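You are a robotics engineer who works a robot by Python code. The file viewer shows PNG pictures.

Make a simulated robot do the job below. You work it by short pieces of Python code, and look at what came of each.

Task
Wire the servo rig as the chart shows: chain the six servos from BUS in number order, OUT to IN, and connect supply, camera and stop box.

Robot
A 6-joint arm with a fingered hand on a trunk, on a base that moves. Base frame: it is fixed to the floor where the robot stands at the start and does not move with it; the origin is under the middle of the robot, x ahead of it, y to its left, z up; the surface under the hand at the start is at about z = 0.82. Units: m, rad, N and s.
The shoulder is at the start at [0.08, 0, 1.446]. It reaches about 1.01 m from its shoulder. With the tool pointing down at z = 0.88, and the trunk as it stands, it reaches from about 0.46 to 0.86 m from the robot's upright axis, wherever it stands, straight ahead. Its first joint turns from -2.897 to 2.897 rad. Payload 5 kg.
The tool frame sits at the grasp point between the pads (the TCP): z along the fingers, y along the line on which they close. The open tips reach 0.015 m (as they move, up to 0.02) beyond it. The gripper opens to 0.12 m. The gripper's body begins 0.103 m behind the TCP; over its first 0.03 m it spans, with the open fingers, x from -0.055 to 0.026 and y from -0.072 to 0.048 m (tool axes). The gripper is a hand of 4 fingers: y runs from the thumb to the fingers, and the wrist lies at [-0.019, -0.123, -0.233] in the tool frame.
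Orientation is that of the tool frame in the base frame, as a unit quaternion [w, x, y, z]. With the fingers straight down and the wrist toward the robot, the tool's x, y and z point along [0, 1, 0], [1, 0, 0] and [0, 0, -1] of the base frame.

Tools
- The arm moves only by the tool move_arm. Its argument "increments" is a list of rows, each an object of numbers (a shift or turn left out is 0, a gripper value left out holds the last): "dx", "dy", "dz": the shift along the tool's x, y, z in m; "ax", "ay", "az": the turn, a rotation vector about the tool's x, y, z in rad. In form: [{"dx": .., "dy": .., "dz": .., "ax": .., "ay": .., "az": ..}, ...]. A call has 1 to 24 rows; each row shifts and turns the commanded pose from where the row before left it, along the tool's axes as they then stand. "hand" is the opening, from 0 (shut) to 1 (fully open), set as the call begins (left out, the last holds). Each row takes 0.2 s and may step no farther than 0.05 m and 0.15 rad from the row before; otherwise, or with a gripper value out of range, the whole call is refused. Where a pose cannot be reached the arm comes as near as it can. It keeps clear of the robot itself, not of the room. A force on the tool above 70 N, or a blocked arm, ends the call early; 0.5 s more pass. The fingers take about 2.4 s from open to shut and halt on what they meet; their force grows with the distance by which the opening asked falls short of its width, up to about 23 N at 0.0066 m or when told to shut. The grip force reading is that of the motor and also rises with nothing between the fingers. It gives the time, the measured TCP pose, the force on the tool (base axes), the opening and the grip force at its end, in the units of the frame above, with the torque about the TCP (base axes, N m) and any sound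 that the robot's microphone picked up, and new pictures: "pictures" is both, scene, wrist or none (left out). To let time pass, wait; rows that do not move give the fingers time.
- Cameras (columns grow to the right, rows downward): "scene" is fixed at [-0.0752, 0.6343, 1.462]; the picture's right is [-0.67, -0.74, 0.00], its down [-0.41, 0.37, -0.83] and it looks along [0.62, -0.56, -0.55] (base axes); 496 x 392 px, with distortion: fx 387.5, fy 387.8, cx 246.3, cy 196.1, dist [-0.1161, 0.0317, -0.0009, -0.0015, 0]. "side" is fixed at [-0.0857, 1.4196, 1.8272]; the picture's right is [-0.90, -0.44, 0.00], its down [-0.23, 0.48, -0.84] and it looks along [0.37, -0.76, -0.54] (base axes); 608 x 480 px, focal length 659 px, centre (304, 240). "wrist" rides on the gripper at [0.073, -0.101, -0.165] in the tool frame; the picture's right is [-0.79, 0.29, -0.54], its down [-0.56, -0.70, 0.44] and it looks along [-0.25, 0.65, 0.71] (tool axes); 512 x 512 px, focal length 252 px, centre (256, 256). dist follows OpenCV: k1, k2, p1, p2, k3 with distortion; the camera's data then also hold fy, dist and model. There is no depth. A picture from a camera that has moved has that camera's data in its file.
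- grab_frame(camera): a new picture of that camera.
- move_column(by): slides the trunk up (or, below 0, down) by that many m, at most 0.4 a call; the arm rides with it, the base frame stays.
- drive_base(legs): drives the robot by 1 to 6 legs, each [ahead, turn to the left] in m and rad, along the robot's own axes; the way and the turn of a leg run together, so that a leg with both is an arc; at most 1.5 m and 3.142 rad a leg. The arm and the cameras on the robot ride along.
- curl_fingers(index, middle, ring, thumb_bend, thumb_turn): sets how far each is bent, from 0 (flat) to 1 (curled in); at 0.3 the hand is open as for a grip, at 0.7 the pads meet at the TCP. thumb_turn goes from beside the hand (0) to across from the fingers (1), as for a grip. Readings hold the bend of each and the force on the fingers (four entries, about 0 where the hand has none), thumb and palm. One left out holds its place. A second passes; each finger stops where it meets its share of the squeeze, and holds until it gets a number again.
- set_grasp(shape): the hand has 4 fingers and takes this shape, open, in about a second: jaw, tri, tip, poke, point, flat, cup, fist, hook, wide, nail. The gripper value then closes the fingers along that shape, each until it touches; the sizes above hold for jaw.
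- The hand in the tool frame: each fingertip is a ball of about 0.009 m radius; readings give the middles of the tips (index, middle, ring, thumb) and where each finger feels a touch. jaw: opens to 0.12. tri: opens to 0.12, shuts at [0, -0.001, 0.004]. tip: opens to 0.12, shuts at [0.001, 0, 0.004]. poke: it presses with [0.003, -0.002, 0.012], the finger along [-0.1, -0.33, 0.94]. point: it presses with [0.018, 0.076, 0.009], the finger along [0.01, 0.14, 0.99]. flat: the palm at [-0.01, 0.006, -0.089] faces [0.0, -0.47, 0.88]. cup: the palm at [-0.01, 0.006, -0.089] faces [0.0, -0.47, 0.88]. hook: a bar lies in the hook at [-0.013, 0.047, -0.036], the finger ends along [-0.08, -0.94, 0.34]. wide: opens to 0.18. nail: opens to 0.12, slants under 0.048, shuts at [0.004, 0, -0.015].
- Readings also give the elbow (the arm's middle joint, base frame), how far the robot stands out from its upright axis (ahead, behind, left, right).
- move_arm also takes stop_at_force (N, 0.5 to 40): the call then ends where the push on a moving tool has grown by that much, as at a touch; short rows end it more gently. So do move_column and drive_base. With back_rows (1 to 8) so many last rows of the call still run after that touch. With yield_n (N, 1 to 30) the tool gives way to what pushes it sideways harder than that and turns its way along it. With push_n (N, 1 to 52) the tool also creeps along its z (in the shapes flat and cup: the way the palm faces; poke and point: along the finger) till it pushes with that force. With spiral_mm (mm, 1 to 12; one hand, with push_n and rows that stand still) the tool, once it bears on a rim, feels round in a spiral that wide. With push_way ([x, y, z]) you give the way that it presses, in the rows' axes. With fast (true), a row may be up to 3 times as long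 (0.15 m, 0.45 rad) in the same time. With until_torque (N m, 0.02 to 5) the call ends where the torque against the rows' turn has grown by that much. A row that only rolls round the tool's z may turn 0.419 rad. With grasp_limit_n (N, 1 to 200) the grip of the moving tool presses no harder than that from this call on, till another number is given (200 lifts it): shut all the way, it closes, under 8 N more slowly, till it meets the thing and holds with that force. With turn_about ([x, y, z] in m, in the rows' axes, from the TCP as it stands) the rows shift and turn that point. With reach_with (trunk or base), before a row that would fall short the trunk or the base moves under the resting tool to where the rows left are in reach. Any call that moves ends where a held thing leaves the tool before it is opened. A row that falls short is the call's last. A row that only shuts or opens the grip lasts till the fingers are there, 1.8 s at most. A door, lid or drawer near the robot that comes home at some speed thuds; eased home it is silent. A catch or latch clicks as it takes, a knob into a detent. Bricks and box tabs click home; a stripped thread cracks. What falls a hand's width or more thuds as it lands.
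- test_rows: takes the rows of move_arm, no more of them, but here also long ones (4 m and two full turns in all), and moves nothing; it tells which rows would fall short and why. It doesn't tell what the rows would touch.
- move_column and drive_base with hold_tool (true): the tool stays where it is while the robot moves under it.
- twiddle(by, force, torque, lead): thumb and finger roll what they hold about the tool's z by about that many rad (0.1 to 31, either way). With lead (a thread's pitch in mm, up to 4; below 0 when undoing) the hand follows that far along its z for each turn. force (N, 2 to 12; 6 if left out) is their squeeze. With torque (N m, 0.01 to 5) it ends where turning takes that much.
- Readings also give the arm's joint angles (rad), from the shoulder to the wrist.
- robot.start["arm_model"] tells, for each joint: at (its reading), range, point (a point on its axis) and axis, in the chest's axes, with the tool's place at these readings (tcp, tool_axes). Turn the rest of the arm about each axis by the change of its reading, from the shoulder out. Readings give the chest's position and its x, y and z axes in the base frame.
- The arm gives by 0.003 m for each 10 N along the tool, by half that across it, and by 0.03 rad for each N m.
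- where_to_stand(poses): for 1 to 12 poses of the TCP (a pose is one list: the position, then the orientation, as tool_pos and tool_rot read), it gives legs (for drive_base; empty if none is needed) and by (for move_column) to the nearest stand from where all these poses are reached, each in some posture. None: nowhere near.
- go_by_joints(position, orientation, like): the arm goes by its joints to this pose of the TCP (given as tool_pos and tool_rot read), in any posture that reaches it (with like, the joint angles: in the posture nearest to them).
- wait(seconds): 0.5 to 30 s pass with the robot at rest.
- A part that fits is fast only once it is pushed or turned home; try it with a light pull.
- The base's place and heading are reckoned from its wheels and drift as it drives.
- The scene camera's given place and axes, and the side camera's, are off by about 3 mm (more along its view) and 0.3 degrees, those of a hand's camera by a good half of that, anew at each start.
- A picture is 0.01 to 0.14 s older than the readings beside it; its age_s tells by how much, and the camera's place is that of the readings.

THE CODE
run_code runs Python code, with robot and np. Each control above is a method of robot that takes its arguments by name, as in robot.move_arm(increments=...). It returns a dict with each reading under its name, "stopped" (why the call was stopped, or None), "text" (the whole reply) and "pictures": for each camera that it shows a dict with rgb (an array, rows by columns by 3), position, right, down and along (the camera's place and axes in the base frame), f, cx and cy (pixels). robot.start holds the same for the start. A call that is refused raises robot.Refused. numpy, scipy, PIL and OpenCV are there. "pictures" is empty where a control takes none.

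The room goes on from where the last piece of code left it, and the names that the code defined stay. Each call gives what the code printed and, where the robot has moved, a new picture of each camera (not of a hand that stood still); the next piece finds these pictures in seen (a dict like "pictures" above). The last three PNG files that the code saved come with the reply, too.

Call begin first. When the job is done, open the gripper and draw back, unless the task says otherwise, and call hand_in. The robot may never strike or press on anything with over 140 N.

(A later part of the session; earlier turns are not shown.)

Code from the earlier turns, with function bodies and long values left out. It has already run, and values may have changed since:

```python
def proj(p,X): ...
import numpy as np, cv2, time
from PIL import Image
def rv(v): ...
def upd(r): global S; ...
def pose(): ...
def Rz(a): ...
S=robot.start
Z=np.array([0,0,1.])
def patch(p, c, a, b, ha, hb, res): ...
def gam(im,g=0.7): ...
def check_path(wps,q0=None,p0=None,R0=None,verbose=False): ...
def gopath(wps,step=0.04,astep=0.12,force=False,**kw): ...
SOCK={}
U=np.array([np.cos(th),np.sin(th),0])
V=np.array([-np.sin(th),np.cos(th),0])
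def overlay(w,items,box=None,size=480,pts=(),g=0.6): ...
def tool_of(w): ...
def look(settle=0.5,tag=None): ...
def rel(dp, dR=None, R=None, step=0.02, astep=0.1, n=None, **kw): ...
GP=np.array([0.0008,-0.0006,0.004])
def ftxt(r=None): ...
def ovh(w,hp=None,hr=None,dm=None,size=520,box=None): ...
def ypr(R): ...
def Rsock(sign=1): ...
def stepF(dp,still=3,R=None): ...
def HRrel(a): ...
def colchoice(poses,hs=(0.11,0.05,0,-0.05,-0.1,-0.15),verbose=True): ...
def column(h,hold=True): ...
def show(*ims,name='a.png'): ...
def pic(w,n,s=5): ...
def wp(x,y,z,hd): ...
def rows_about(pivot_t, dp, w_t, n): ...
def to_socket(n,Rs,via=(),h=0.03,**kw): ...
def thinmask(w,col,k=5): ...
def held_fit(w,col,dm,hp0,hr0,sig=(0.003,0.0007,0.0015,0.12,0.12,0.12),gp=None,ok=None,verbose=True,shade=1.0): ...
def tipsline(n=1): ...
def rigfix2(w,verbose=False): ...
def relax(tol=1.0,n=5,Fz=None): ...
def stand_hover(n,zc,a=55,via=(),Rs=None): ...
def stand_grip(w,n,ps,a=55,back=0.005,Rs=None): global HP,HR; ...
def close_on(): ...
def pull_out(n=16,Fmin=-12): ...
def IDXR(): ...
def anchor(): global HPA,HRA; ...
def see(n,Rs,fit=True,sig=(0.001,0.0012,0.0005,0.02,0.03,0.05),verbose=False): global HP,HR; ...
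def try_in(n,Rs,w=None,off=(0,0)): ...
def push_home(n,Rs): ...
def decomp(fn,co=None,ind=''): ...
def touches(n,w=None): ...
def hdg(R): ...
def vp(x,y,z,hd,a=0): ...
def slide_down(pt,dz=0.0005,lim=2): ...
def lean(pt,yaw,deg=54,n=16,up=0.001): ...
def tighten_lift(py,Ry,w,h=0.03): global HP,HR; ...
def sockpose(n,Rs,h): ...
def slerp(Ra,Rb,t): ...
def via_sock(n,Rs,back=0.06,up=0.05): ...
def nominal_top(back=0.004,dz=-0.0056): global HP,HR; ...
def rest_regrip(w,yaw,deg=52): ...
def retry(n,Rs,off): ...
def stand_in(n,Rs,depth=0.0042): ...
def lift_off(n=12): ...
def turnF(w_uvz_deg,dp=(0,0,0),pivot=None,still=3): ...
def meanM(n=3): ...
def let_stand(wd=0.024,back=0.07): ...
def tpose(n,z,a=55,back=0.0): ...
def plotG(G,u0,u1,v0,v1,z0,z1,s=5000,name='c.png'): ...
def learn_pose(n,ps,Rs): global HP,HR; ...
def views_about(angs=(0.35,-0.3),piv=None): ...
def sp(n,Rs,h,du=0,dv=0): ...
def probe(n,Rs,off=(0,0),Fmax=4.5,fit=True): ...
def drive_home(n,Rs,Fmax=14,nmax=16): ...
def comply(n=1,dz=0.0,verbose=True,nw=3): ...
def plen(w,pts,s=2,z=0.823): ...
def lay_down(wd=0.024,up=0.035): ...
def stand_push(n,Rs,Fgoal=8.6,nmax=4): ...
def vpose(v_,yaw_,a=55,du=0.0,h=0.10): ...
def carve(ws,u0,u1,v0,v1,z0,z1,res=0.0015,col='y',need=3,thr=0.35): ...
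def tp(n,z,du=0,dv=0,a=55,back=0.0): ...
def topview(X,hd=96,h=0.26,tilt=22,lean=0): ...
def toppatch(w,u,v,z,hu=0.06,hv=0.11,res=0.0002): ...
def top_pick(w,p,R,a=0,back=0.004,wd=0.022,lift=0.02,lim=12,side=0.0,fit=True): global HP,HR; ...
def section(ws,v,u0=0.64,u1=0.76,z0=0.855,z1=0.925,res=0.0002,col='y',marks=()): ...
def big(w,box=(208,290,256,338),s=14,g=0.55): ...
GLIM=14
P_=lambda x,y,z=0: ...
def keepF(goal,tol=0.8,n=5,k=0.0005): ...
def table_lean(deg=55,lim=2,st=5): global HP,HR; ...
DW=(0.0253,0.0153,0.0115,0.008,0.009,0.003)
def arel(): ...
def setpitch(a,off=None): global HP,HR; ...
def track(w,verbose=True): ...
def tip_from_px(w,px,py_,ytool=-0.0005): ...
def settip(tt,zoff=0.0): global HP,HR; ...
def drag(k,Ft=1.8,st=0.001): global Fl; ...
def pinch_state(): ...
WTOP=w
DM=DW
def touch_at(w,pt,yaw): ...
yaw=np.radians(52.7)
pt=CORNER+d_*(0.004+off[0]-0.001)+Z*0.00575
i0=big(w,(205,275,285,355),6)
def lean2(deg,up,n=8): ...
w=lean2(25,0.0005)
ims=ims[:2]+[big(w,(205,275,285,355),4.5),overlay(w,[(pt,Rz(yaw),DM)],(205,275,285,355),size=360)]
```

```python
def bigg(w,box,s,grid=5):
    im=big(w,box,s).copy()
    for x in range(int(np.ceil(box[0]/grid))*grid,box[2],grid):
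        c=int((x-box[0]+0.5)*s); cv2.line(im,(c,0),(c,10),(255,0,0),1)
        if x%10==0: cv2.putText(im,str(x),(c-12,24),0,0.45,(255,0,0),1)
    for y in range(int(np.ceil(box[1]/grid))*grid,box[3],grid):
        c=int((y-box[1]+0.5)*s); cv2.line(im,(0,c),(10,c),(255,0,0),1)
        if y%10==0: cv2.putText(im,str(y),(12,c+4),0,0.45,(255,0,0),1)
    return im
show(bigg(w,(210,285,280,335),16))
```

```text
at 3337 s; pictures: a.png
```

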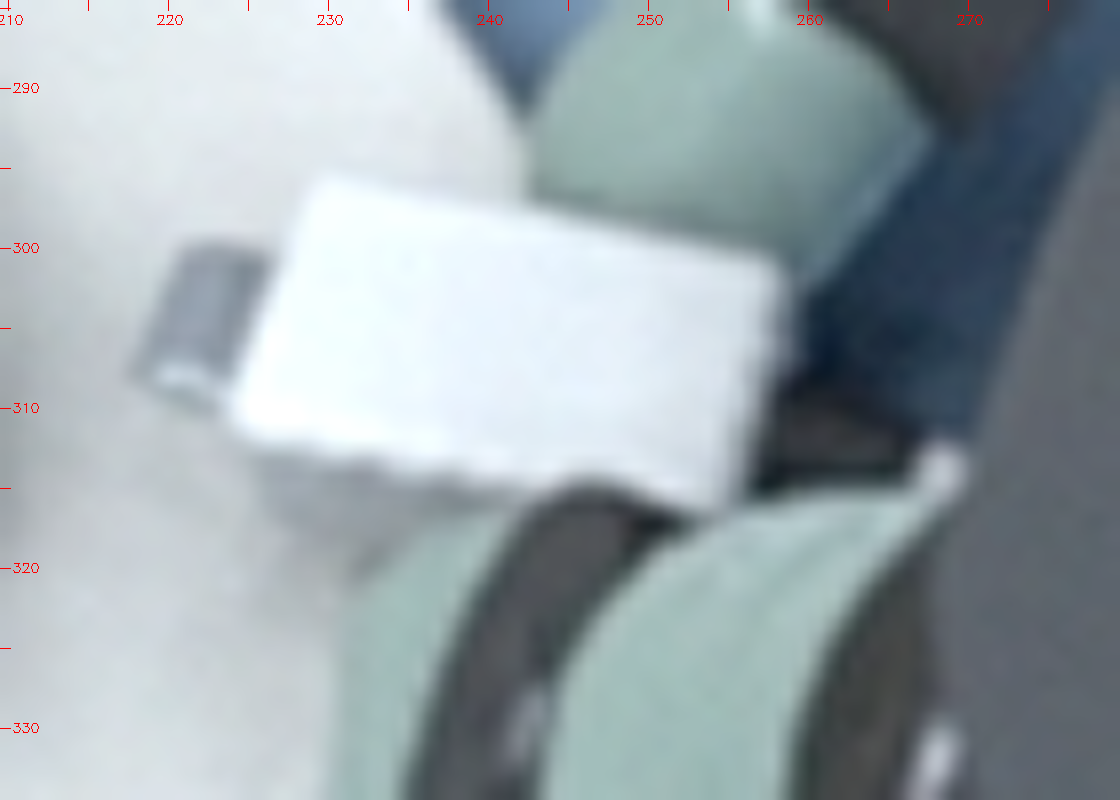

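```python
from scipy.optimize import least_squares
def lmfit(w,pts,dm=None,a0=40,sig_roll=0.05,sig_yaw=0.05,sig_y=0.0006,verbose=True,ymid=None):
    """pts: list of ((sx,sy,sz or explicit metres), (px,py)); plug coords in metres"""
    dm=DM if dm is None else dm
    p,R=tool_of(w)
    ft=np.array(S['fingertips']); mid=(ft[0]+ft[3])/2
    if ymid is not None: mid[1]=ymid
    P=np.array([q[0] for q in pts]); X=np.array([q[1] for q in pts],float)
    def mk(x):
        hr=HRrel(x[3])@rv([x[4],0,x[5]]); return mid+hr@x[:3],hr
    def f(x):
        hp,hr=mk(x)
        r=(proj(w,p+(hp+P@hr.T)@R.T)-X).ravel()/0.4
        return np.r_[r,x[1]/sig_y,x[4]/sig_roll,x[5]/sig_yaw]
    s=least_squares(f,[0.005,0,0,np.radians(a0),0,0],x_scale=[.001,.001,.001,.05,.05,.05])
    hp,hr=mk(s.x)
    if verbose: print('centre from tips-mid',(s.x[:3]*1000).round(1),'a_rel %.1f roll %.1f yaw %.1f'%tuple(np.degrees(s.x[3:])),'res px',(s.fun[:-3]*0.4).round(1))
    return hp,hr
def LM(dm):
    l,wd,h=dm[0]/2,dm[1]/2,dm[2]/2
    return dict(ff=(l,-wd,h),fn=(l,wd,h),rf=(-l,-wd,h),rn=(-l,wd,h),fnb=(l,wd,-h),rfb=(-l,-wd,-h),tf=(l+dm[3],-dm[4]/2,dm[5]/2),tn=(l+dm[3],dm[4]/2,dm[5]/2),tip=(l+dm[3],0,0))
L_=LM(DW)
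hp,hr=lmfit(w,[(L_['ff'],(228.9,295.0)),(L_['fn'],(222.7,311.7)),(L_['rf'],(259.0,300.6)),(L_['rn'],(255.3,317.0)),(L_['tf'],(220.6,299.6)),(L_['tn'],(217.6,307.5))])
p,R=tool_of(w)
print('world',(p+R@hp-pt)*1000,ypr(R@hr))
show(overlay(w,[(p+R@hp,R@hr,DM)],(205,275,285,355),size=640))
```

```text
centre from tips-mid [ 5.7 -0.1 -0.8] a_rel 38.8 roll -2.5 yaw 2.0 res px [ 0.8 -0.   0.9 -0.6  0.3 -0.3 -0.8  0.2 -0.2 -0.3 -1.   1.1]
world [3.0877 0.325  0.9119] [ 54.8185 -13.2876  -3.0367]
at 3337 s; pictures: a.png
```

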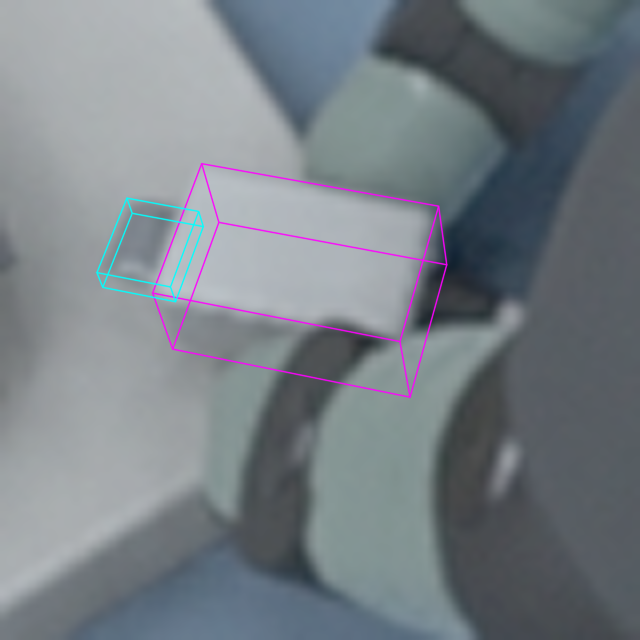

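```python
F=stepF((0,0,-0.001)); print(F)
w=look(); i1=bigg(w,(210,285,280,335),9)
F=stepF((0,0,-0.0007)); print(F)
w=look(); ftxt()
show(i1,bigg(w,(210,285,280,335),9))
```

```text
[0.2185 0.2031 0.6   ]
[ 0.0015 -0.1414  1.03  ]
t 3339.7 pos [0.662, -0.0685, 0.8389] F [0.21, 0.41, 1.19] M [0.02, -0.01, -0.04] w 0.0134 gf 2.4 ff [2.0, 0.1, 0.0, 0.0, 1.7, 0.0] tips [0.0019, 0.0172, 0.0049] [-0.0001, -0.0157, 0.003] touch [[0.001, 0.0099, 0.006], None, None, [0.0012, -0.0075, 0.0033]] stop None []
at 3340 s; pictures: scene, wrist, side, a.png
```

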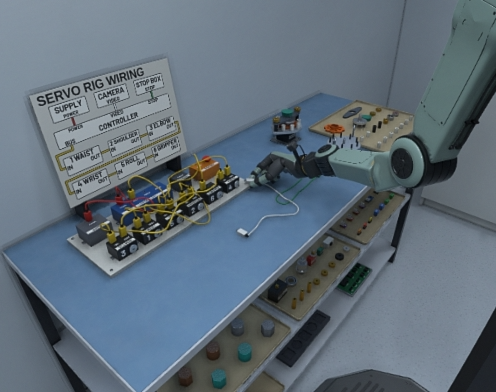

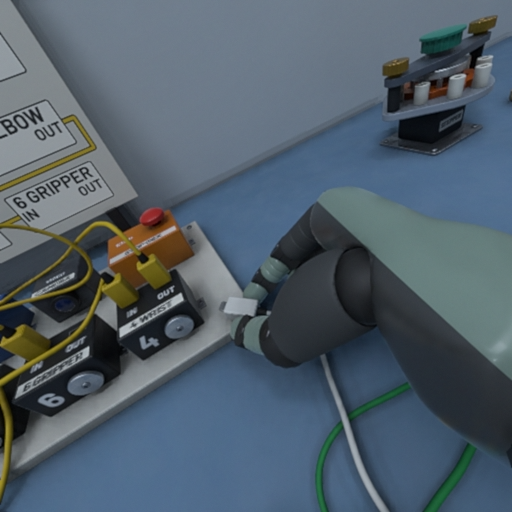

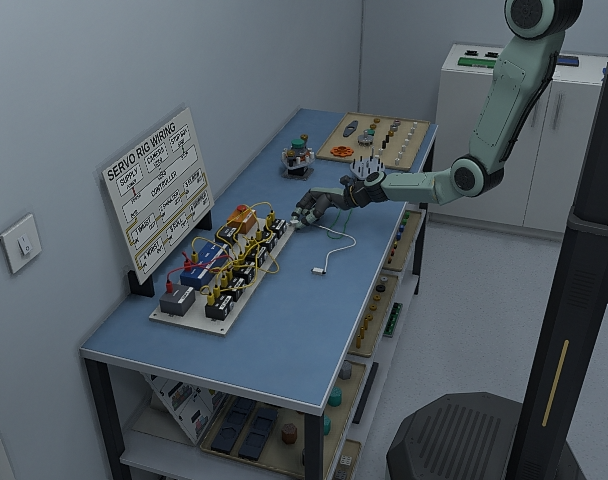

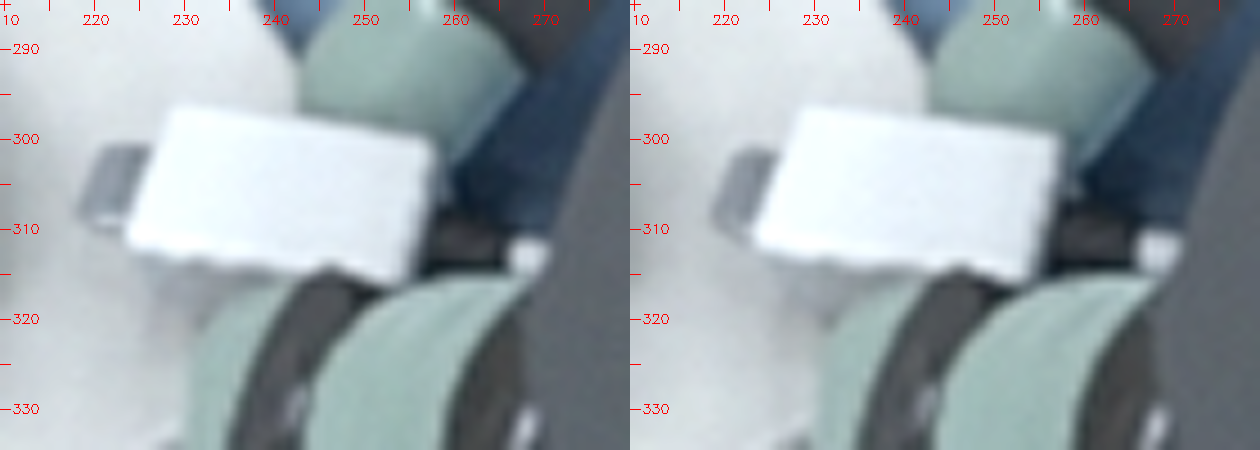

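```python
upd(robot.move_arm(increments=[{}]*5,hand=0,grasp_limit_n=GLIM))
rel([0,0,0.035],step=0.006)
p,R=pose()
rel(np.array([-0.03,0.0,0.0]),step=0.01)
w=look(); ftxt()
show(bigg(w,(210,285,280,335),16))
```

```text
t 3344.1 pos [0.6317, -0.068, 0.8751] F [0.19, -0.15, -0.01] M [-0.01, -0.01, 0.02] w 0.0106 gf 13.6 ff [12.6, 0.0, 0.0, 0.0, 12.5, 0.1] tips [0.0019, 0.0165, 0.0051] [-0.0002, -0.0136, 0.0029] touch [[0.0018, 0.009, 0.0047], None, None, [0.0016, -0.0062, 0.003]] stop None []
at 3344 s; pictures: scene, wrist, side, a.png
```

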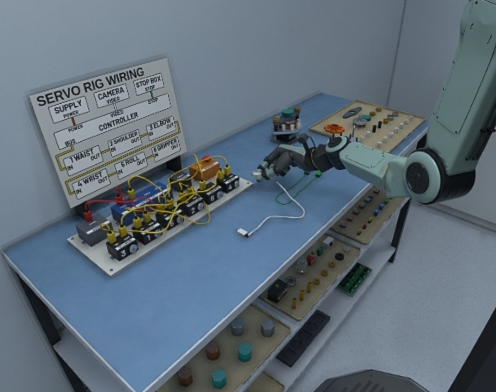

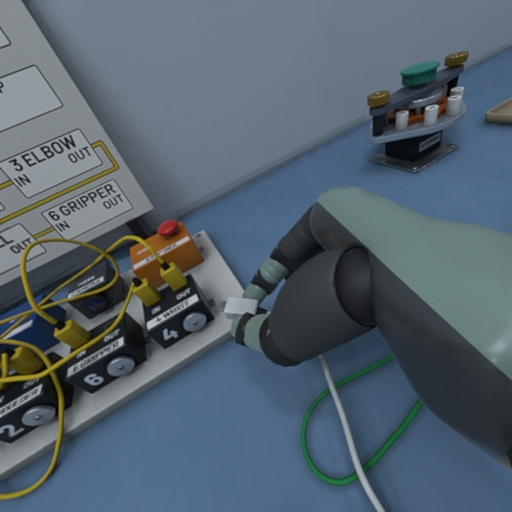

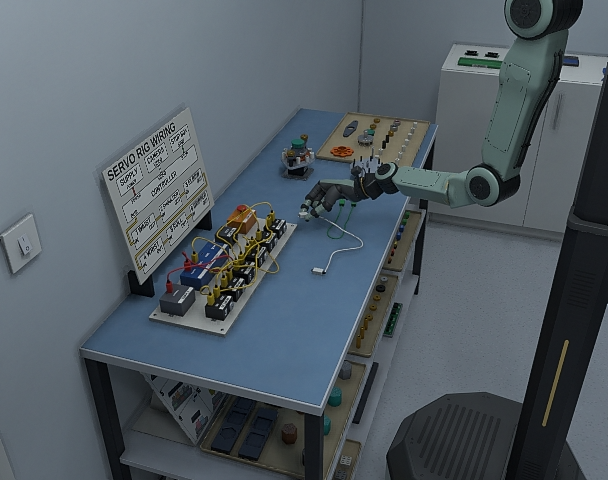

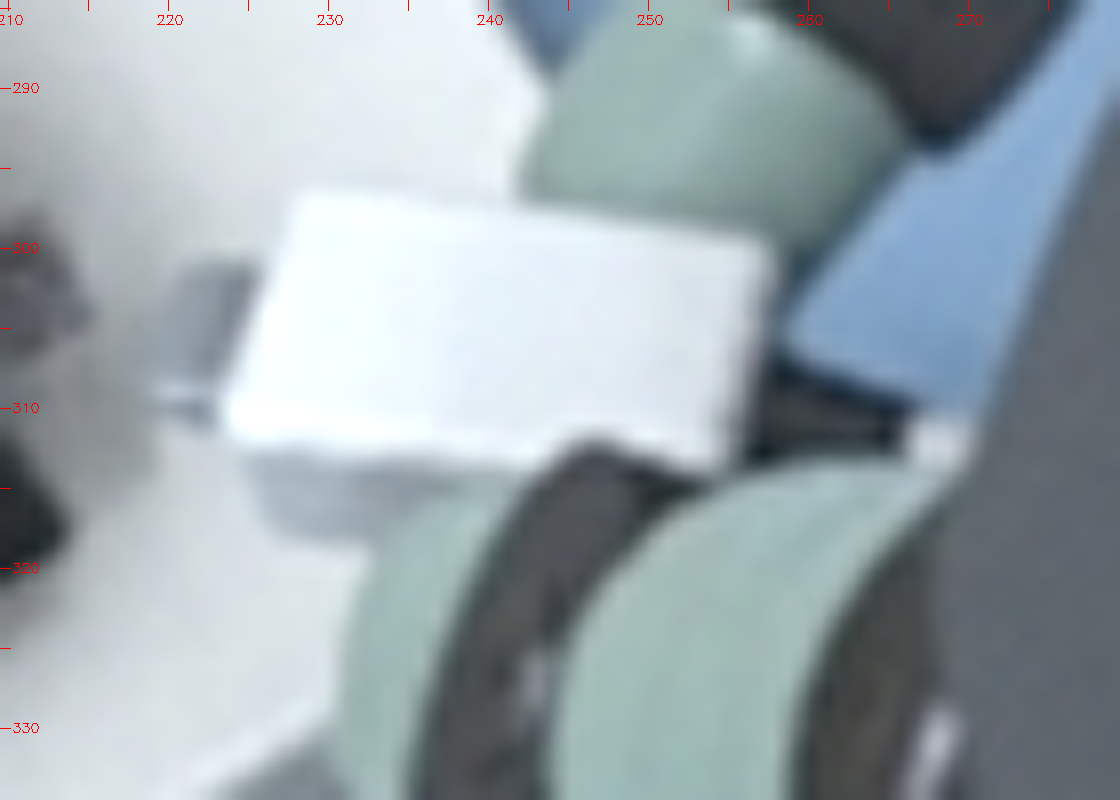

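```python
DW=(0.0253,0.0157,0.0112,0.0075,0.0085,0.003); DM=DW; L_=LM(DW)
hp,hr=lmfit(w,[(L_['ff'],(227.9,295.8)),(L_['fn'],(222.5,312.3)),(L_['rf'],(257.9,299.0)),(L_['rn'],(254.6,315.0)),(L_['fnb'],(226.5,318.4)),(L_['tf'],(220.6,300.5)),(L_['tn'],(217.8,309.0))])
HP,HR=hp,hr; anchor(); W_REF=w
RS=Rsock()
for n in ('camV','cV'):
    print(n); colchoice([sp(n,RS,-0.007),sp(n,RS,0.08),sp(n,RS,0.11,-0.12,0)],hs=(0.05,0,-0.05,-0.1,-0.15))
show(ovh(w,dm=DM,size=560,box=(205,275,285,355)))
```

```text
centre from tips-mid [ 7.  -0.3 -1.1] a_rel 42.6 roll -2.2 yaw 4.2 res px [ 0.9 -0.5  0.7 -0.5  0.2 -0.6 -0.7  0.6 -0.1  0.4 -0.3  0.2 -0.7  0.5]
camV
0.05 [0.32 0.72 0.51]
0 [0.59 0.81 0.54]
-0.05 [0.77 0.73 0.53]
-0.1 [0.79 0.65 0.44]
-0.15 [0.71 0.57 0.34]
cV
0.05 [0.42 0.78 0.47]
0 [0.66 0.78 0.5 ]
-0.05 [0.78 0.81 0.55]
-0.1 [0.79 0.77 0.57]
-0.15 [0.81 0.68 0.41]
at 3344 s; pictures: a.png
```

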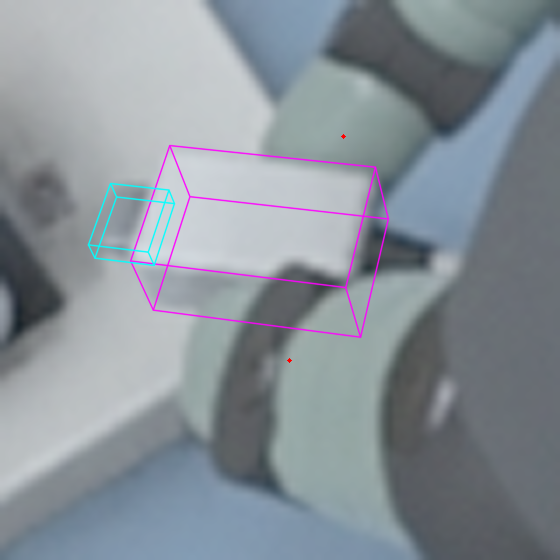

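```python
n='camV'
a=wp(0.60,-0.04,0.94,70)
e=sp(n,RS,0.12,-0.15,0.0)
m=((a[0]+e[0])/2+Z*0.01,slerp(a[1],e[1],0.5))
column(0.03)
print(check_path([a,m,e]))
gopath([a,m,e],step=0.02,astep=0.1,stop_at_force=3)
w=look(); ftxt(); W1=w
show(ovh(w,dm=DM,size=480,box=(205,275,285,355)),w['rgb'])
```

```text
(2.2157496022560713e-08, np.float64(0.21726022358052066), np.float64(1.0166109219294832), array([ 0.1412,  0.176 ,  0.    ,  1.8006,  0.883 , -1.3779, -1.9629]))
t 3357.6 pos [0.6563, 0.0869, 1.0187] F [0.31, 0.48, -0.17] M [0.0, 0.02, 0.01] w 0.0105 gf 14.0 ff [12.9, 0.1, 0.0, 0.1, 13.0, 0.0] tips [0.0019, 0.0165, 0.0051] [-0.0002, -0.0136, 0.0029] touch [[0.0012, 0.0089, 0.005], None, None, [-0.0001, -0.0067, 0.0035]] stop None []
at 3358 s; pictures: scene, wrist, side, a.png
```

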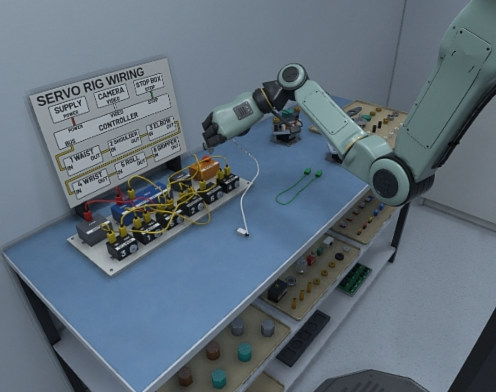

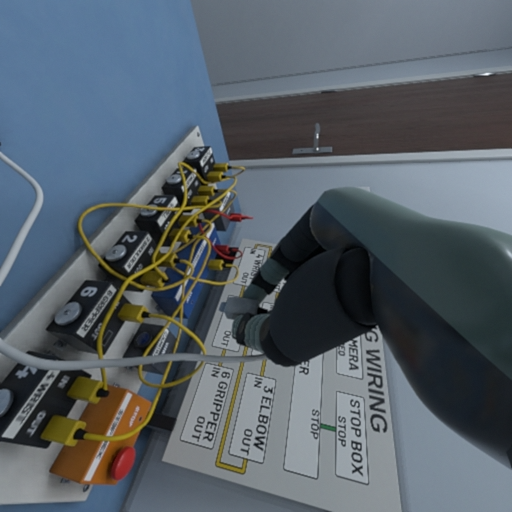

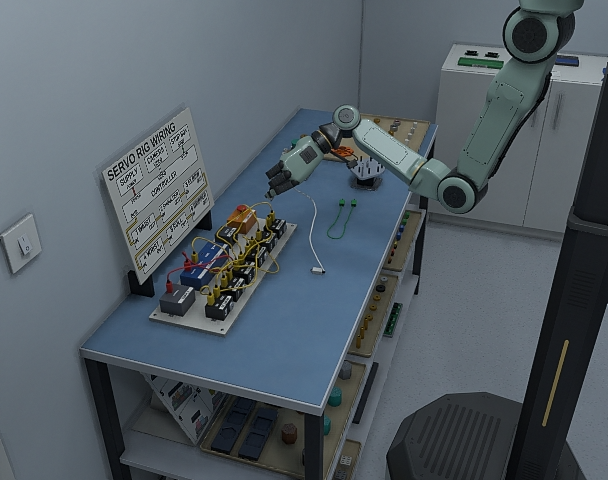

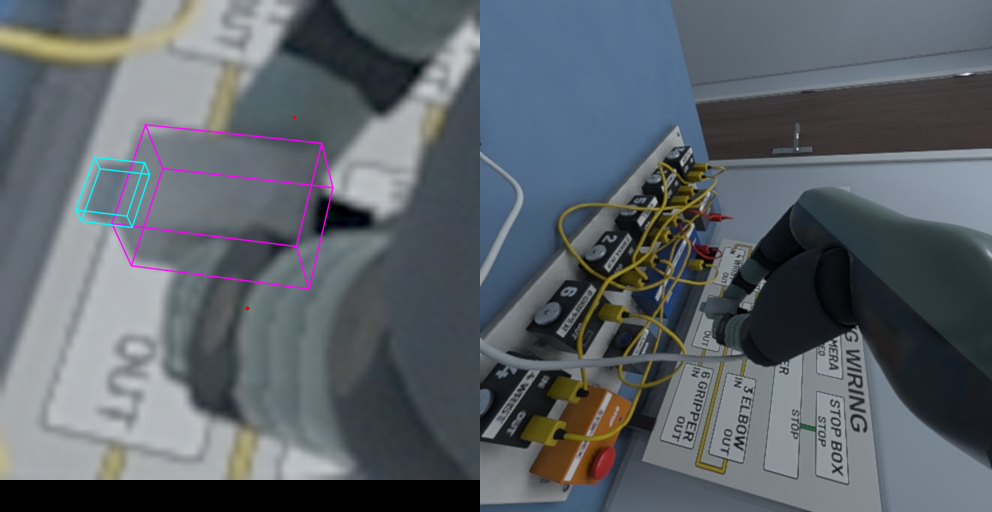

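```python
ims=[]
for v in (-0.015,0.002,0.02):
    ims.append(section([WTOP,W1,W_REF],v,u0=0.66,u1=0.85,z0=0.85,z1=0.99,res=0.0004,marks=[(0.8166,0.8703)]))
show(*ims)
```

```text
at 3358 s; pictures: a.png
```

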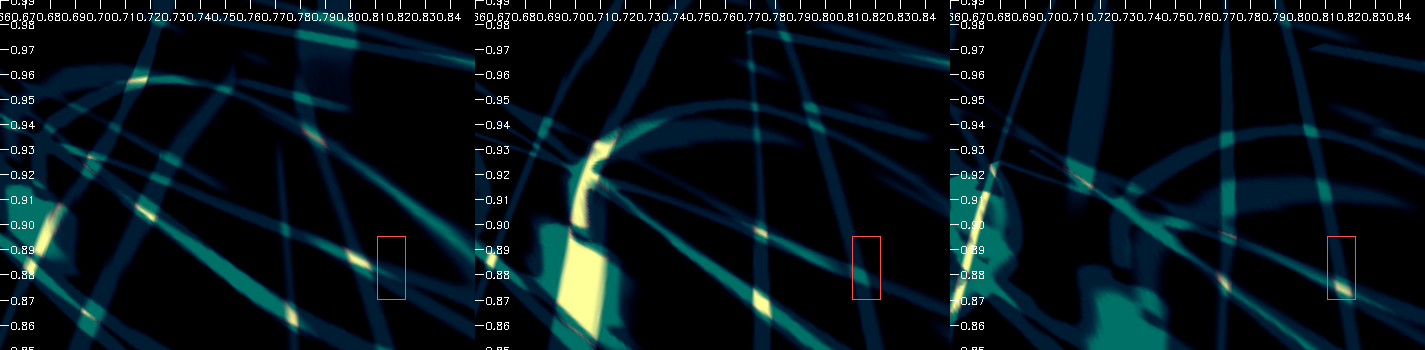

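```python
column(-0.03)
wps=[sp(n,RS,0.11,-0.07,0),sp(n,RS,0.05,-0.025,0),sp(n,RS,0.012,-0.02,0)]
print(check_path(wps))
gopath(wps,step=0.012,astep=0.1,stop_at_force=3)
ftxt()
w,t,e=see(n,RS,fit=False)
show(pic(w,n,5),w['rgb'])
```

```text
(4.906194944810865e-09, np.float64(0.15760358423201581), np.float64(1.0402706241169275), array([ 0.0788,  0.4761,  0.    ,  1.2206,  0.924 , -1.1566, -2.1537]))
t 3368.0 pos [0.7862, 0.1045, 0.9125] F [0.3, -0.6, 0.0] M [-0.01, -0.02, 0.0] w 0.0105 gf 13.9 ff [13.0, 0.0, 0.1, 0.1, 13.0, 0.0] tips [0.0019, 0.0165, 0.0051] [-0.0002, -0.0136, 0.0029] touch [[0.002, 0.0082, 0.0051], None, None, [0.0001, -0.0074, 0.0028]] stop None []
tip-socket uvz mm [-18.91  -0.53  10.4 ] tilt about u,v,z deg [-0.2 -0.2 -0.1]
at 3369 s; pictures: scene, wrist, side, a.png
```

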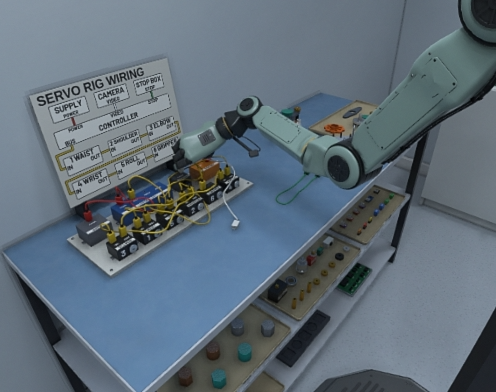

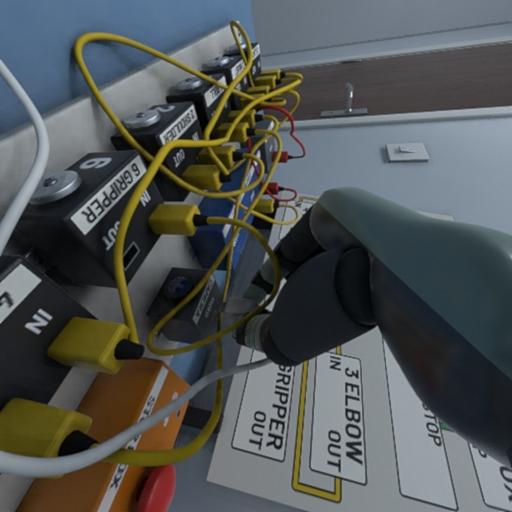

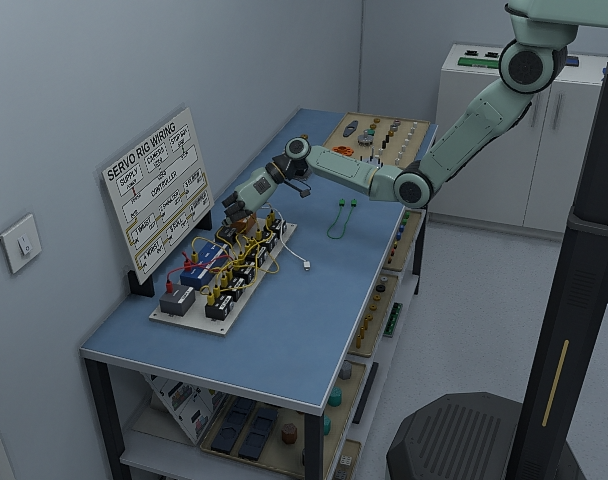

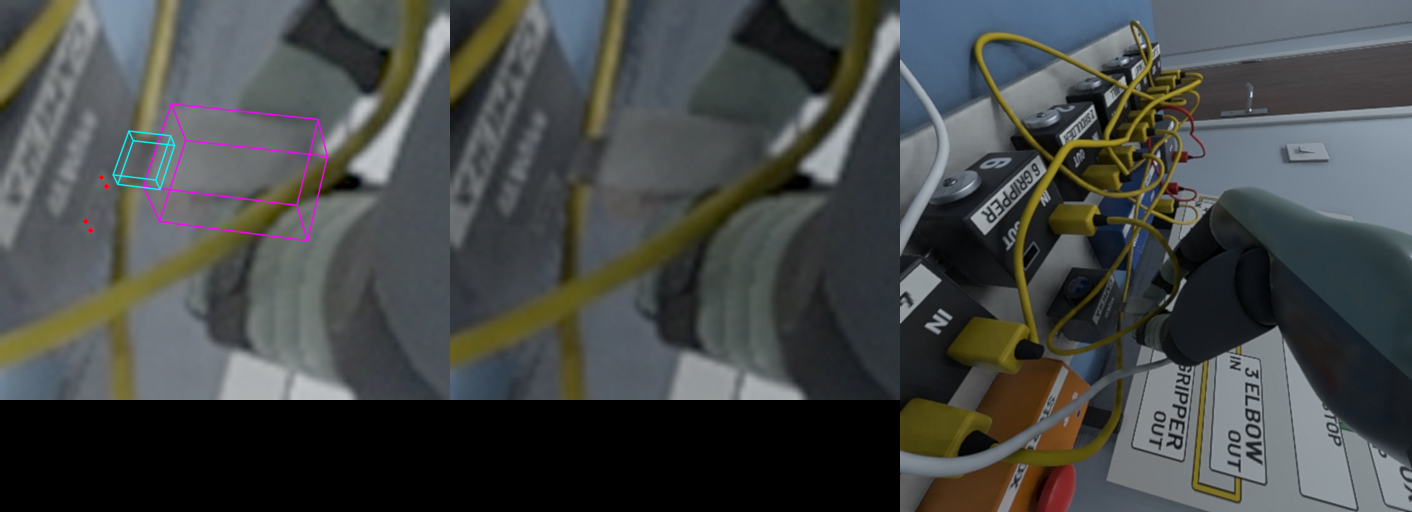

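```python
rel(np.array([0,0,0.002-t[2]])-V*(t@V),step=0.003,stop_at_force=2)
w,t,e=see(n,RS,fit=False); ims=[big(w,(185,270,275,360),4.5)]
for k in range(2):
    r=rel(U*0.018,step=0.003,stop_at_force=2.5); ftxt()
    w,t,e=see(n,RS,fit=False); ims.append(big(w,(185,270,275,360),4.5))
    if r['stopped']: break
show(*ims)
```

```text
no rigfix
tip-socket uvz mm [-19.65  -0.88   3.21] tilt about u,v,z deg [-0.2 -0.2 -0.1]
t 3371.5 pos [0.8037, 0.1073, 0.9037] F [0.5, -0.7, 0.7] M [0.01, -0.02, -0.03] w 0.0105 gf 13.7 ff [13.0, 0.0, 0.0, 0.1, 13.0, 0.0] tips [0.0019, 0.0165, 0.0051] [-0.0002, -0.0136, 0.0029] touch [[0.0009, 0.0082, 0.0045], None, None, [0.0004, -0.0075, 0.0027]] stop None []
tip-socket uvz mm [-1.09  0.49  2.11] tilt about u,v,z deg [-0.1 -0.2 -0.1]
t 3373.7 pos [0.8224, 0.1094, 0.904] F [0.0, -0.1, 0.5] M [0.04, -0.02, 0.0] w 0.0105 gf 14.2 ff [13.0, 0.0, 0.0, 0.0, 12.9, 0.0] tips [0.0019, 0.0165, 0.0051] [-0.0002, -0.0136, 0.0029] touch [[0.0023, 0.0087, 0.0046], None, None, [0.0, -0.0071, 0.002]] stop None []
tip-socket uvz mm [16.68 -0.25  1.79] tilt about u,v,z deg [-0.1 -0.1 -0.1]
at 3374 s; pictures: scene, wrist, side, a.png
```

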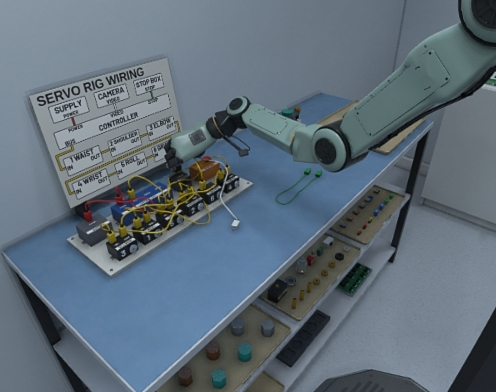

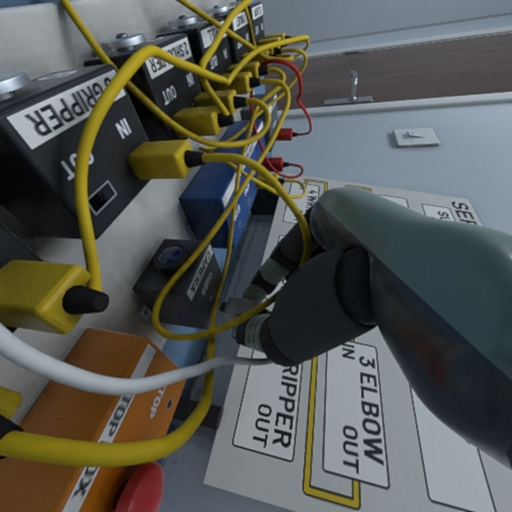

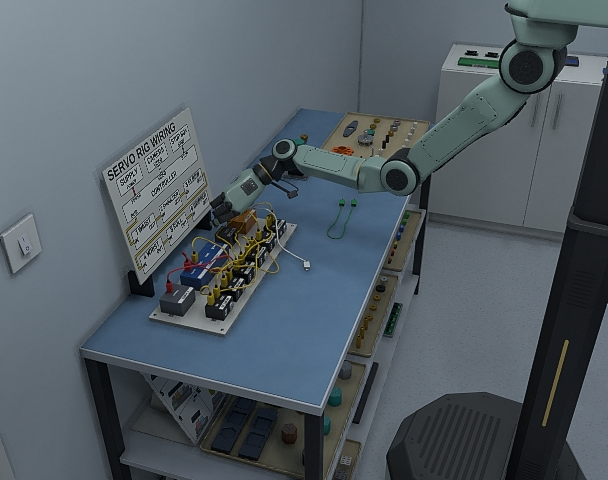

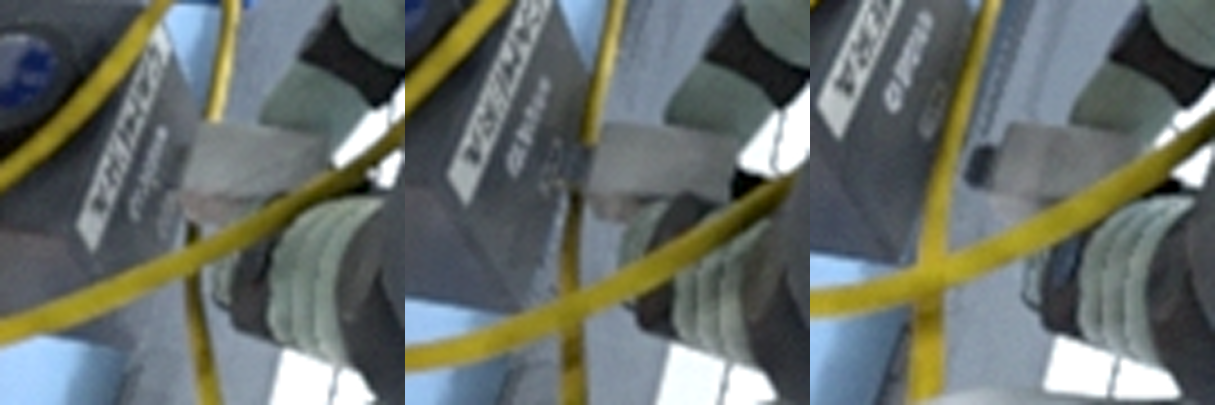

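```python
Wa_=w
rel(Z*0.02,step=0.005,stop_at_force=2.5)
rel(Z*0.05-U*0.02,step=0.01,stop_at_force=2.5)
w,t,e=see(n,RS,fit=False); Wb_=w
ims=[]
for v in (-0.008,0.002,0.012):
    ims.append(section([Wa_,Wb_],v,u0=0.78,u1=0.85,z0=0.85,z1=0.91,res=0.00016,marks=[(0.8166,0.8703)]))
show(*ims)
Image.fromarray(gam(patch(w,SOCK[n],U,V,0.04,0.04,0.00015))).save('b.png')
```

```text
tip-socket uvz mm [-3.42 -2.5  73.01] tilt about u,v,z deg [-0.1 -0.2 -0.2]
at 3379 s; pictures: scene, wrist, side, a.png, b.png
```

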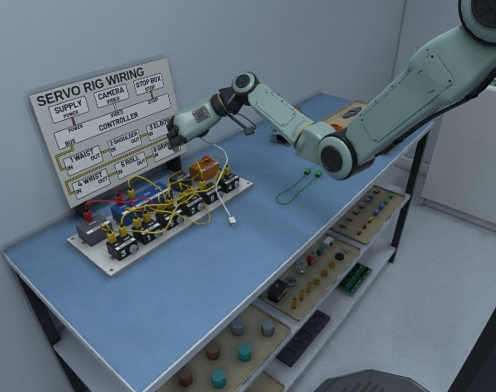

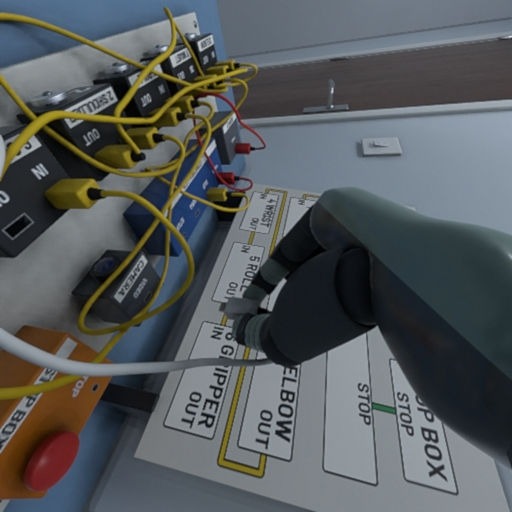

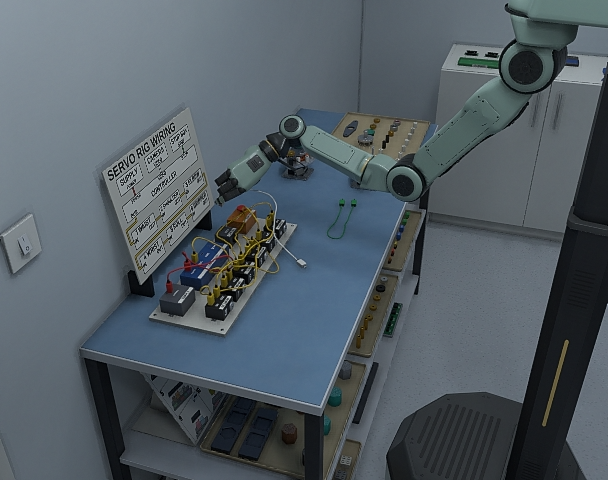

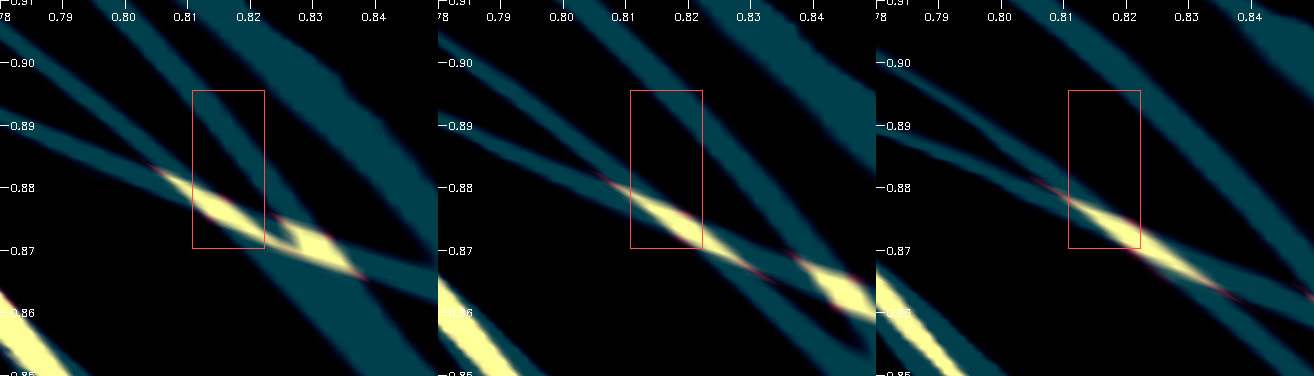

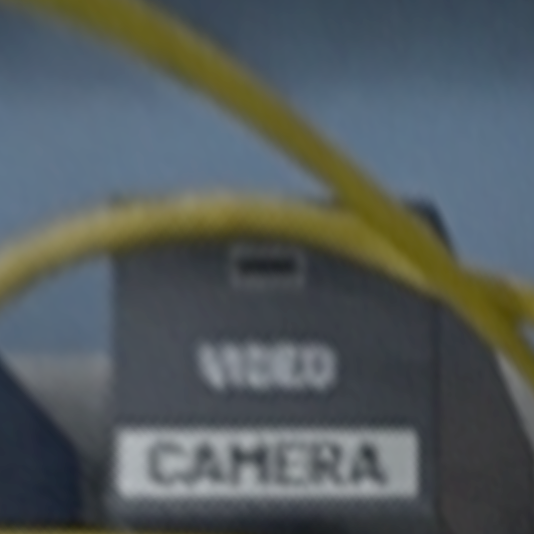

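```python
gopath([sp(n,RS,0.03,-0.018,-0.002),sp(n,RS,0.004,-0.018,-0.002)],step=0.008,stop_at_force=3)
w,t,e=see(n,RS,fit=False)
F0=meanM(2)[0]; print('F0',F0)
log=[]
for i in range(9):
    F=stepF((0,0,-0.0008)); log.append('%.1f'%F[2])
    if F[2]-F0[2]>1.0: break
print(log)
w,t,e=see(n,RS,fit=False); ims=[big(w,(185,270,275,360),4.5)]
TZ0=t[2]; zc_=S['tool_pos'][2]
for i in range(4):
    F=stepF((0,0,0.0005)); print(F.round(1),S['tool_pos'][2]-zc_)
    if F[2]-F0[2]<0.3: break
w,t,e=see(n,RS,fit=False); ims.append(big(w,(185,270,275,360),4.5))
show(*ims)
```

```text
tip-socket uvz mm [-18.7   -1.93   3.05] tilt about u,v,z deg [ 0.3  0.1 -0. ]
F0 [-0.1783 -0.1278  0.005 ]
['-0.1', '0.1', '0.0', '-0.2', '-0.3', '2.4']
tip-socket uvz mm [-19.62  -1.92  -1.38] tilt about u,v,z deg [ 0.2  0.1 -0.1]
[ 0.2 -0.   1.6] 9.999999999998899e-05
[0.2 0.4 1.2] 0.00019999999999997797
[-0.2  0.   0.1] 9.999999999998899e-05
tip-socket uvz mm [-19.44  -1.86  -0.48] tilt about u,v,z deg [0.2 0.1 0. ]
at 3393 s; pictures: scene, wrist, side, a.png
```

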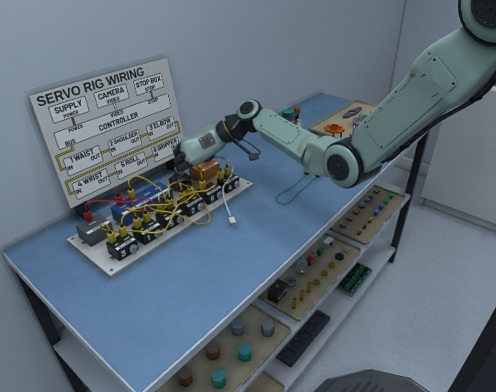

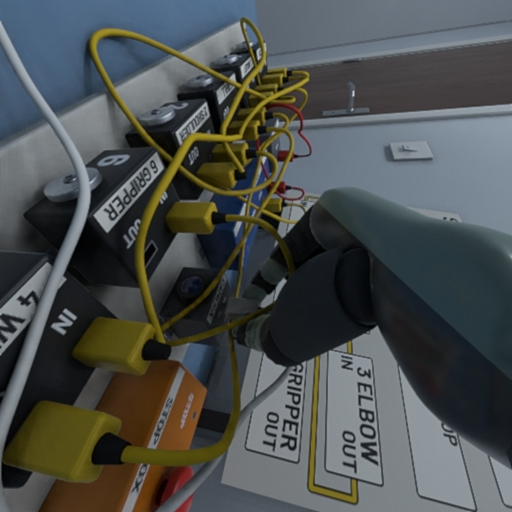

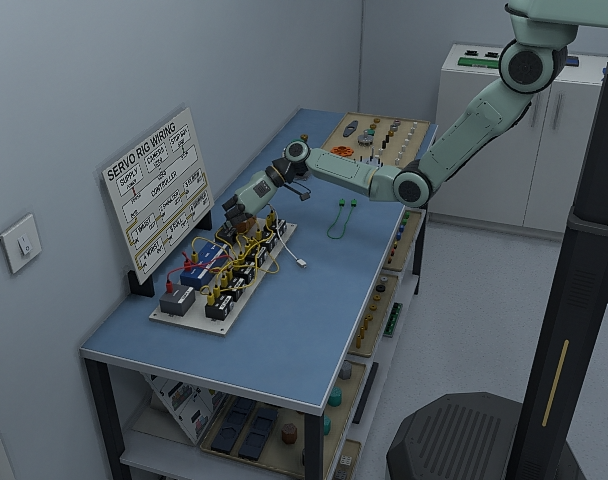

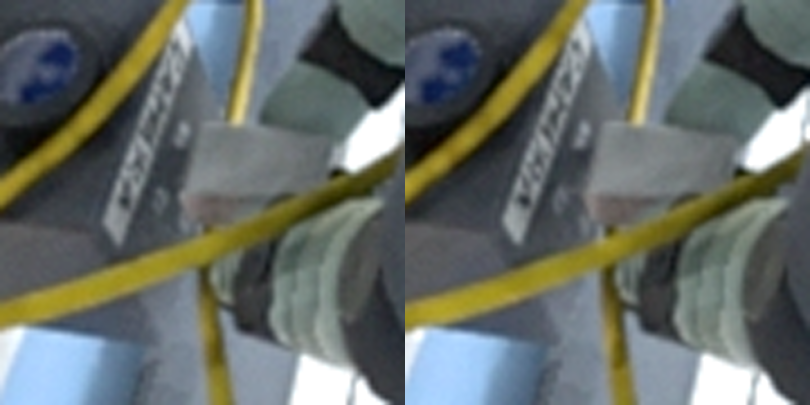

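```python
stepF((0,0,0.0007))
ims=[]
for k in range(3):
    r=rel(U*0.0125,step=0.002,stop_at_force=2.5); ftxt()
    w,t,e=see(n,RS,fit=False); ims.append(big(w,(185,270,275,360),4.5))
    if r['stopped']: break
show(*ims)
```

```text
t 3395.5 pos [0.799, 0.1048, 0.9017] F [-0.1, -0.5, -0.3] M [0.01, -0.01, -0.01] w 0.0105 gf 14.5 ff [13.0, 0.0, 0.0, 0.0, 12.9, 0.0] tips [0.0019, 0.0165, 0.0051] [-0.0011, -0.0144, 0.0025] touch [[0.0005, 0.0085, 0.0049], None, None, [0.0003, -0.0077, 0.0024]] stop None []
tip-socket uvz mm [-5.74 -1.96  0.14] tilt about u,v,z deg [ 0.3  0.1 -0.1]
t 3397.8 pos [0.8127, 0.1051, 0.9033] F [-0.1, 0.3, 0.4] M [-0.03, 0.02, 0.04] w 0.0105 gf 13.9 ff [13.2, 0.0, 0.0, 0.0, 13.0, 0.1] tips [0.0019, 0.0165, 0.0051] [-0.0011, -0.0144, 0.0025] touch [[0.0014, 0.0099, 0.004], None, None, [-0.0004, -0.0067, 0.0035]] stop None []
tip-socket uvz mm [ 6.67 -2.35  0.51] tilt about u,v,z deg [ 0.3  0.1 -0.2]
t 3400.3 pos [0.8241, 0.1079, 0.9025] F [0.5, -0.2, -1.2] M [-0.04, 0.01, -0.01] w 0.0096 gf 13.9 ff [12.0, 0.1, 0.0, 0.0, 11.8, 0.0] tips [0.0023, 0.0137, 0.0044] [-0.0023, -0.0129, 0.0036] touch [[0.0013, 0.0069, 0.0041], None, None, [-0.0008, -0.0084, 0.0033]] stop None []
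tip-socket uvz mm [18.95 -1.56  0.74] tilt about u,v,z deg [ 0.3  0.1 -0.1]
at 3402 s; pictures: scene, wrist, side, a.png
```

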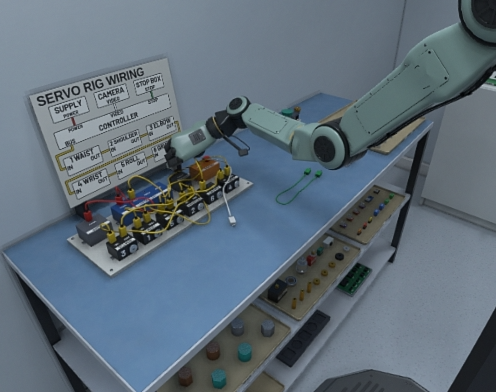

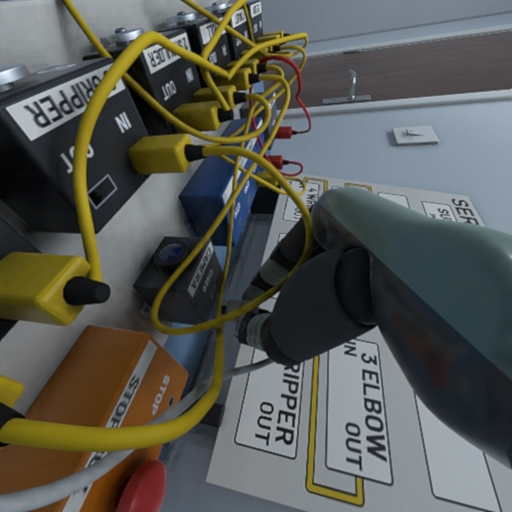

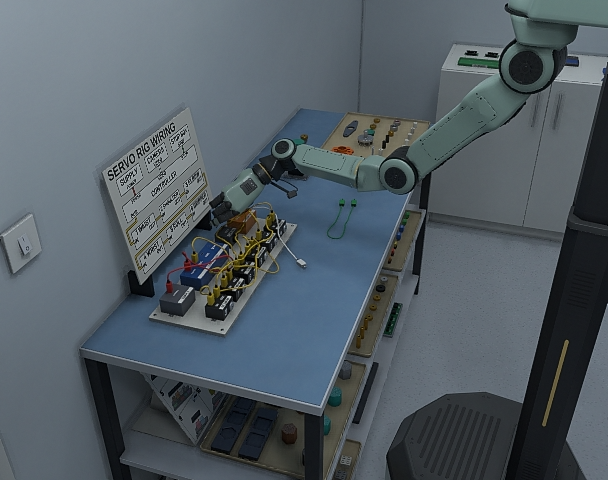

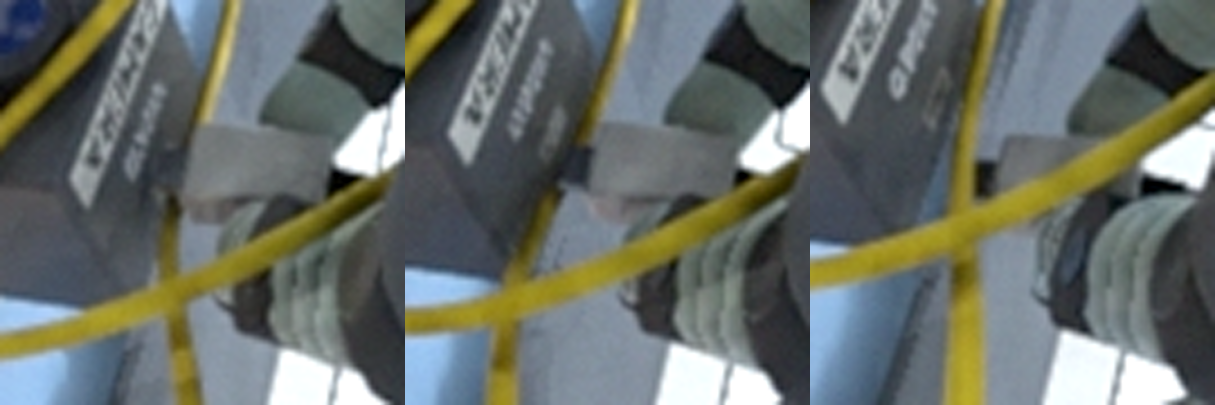

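```python
rel(Z*0.025,step=0.005,stop_at_force=2.5); ftxt()
rel(Z*0.07-U*0.02,step=0.01,stop_at_force=2.5); ftxt()
w,t,e=see(n,RS,fit=False)
show(bigg(w,(210,285,280,335),12),w['rgb'])
```

```text
t 3406.9 pos [0.8244, 0.1095, 0.9274] F [0.4, 0.7, -0.6] M [0.01, 0.0, -0.02] w 0.0096 gf 14.3 ff [12.0, 0.0, 0.0, 0.1, 11.9, 0.0] tips [0.0023, 0.0137, 0.0044] [-0.0021, -0.0127, 0.0022] touch [[0.0007, 0.0066, 0.0043], None, None, [-0.0005, -0.0088, 0.0029]] stop None []
t 3410.5 pos [0.8043, 0.1062, 0.9979] F [0.6, 0.5, -1.3] M [0.04, -0.01, 0.02] w 0.0096 gf 14.3 ff [12.0, 0.1, 0.0, 0.0, 11.8, 0.0] tips [0.0023, 0.0137, 0.0044] [-0.0021, -0.0127, 0.0022] touch [[0.0005, 0.007, 0.0041], None, None, [-0.0013, -0.009, 0.0027]] stop None []
tip-socket uvz mm [-2.94 -1.46 96.58] tilt about u,v,z deg [ 0.2 -0.  -0.1]
at 3412 s; pictures: scene, wrist, side, a.png
```

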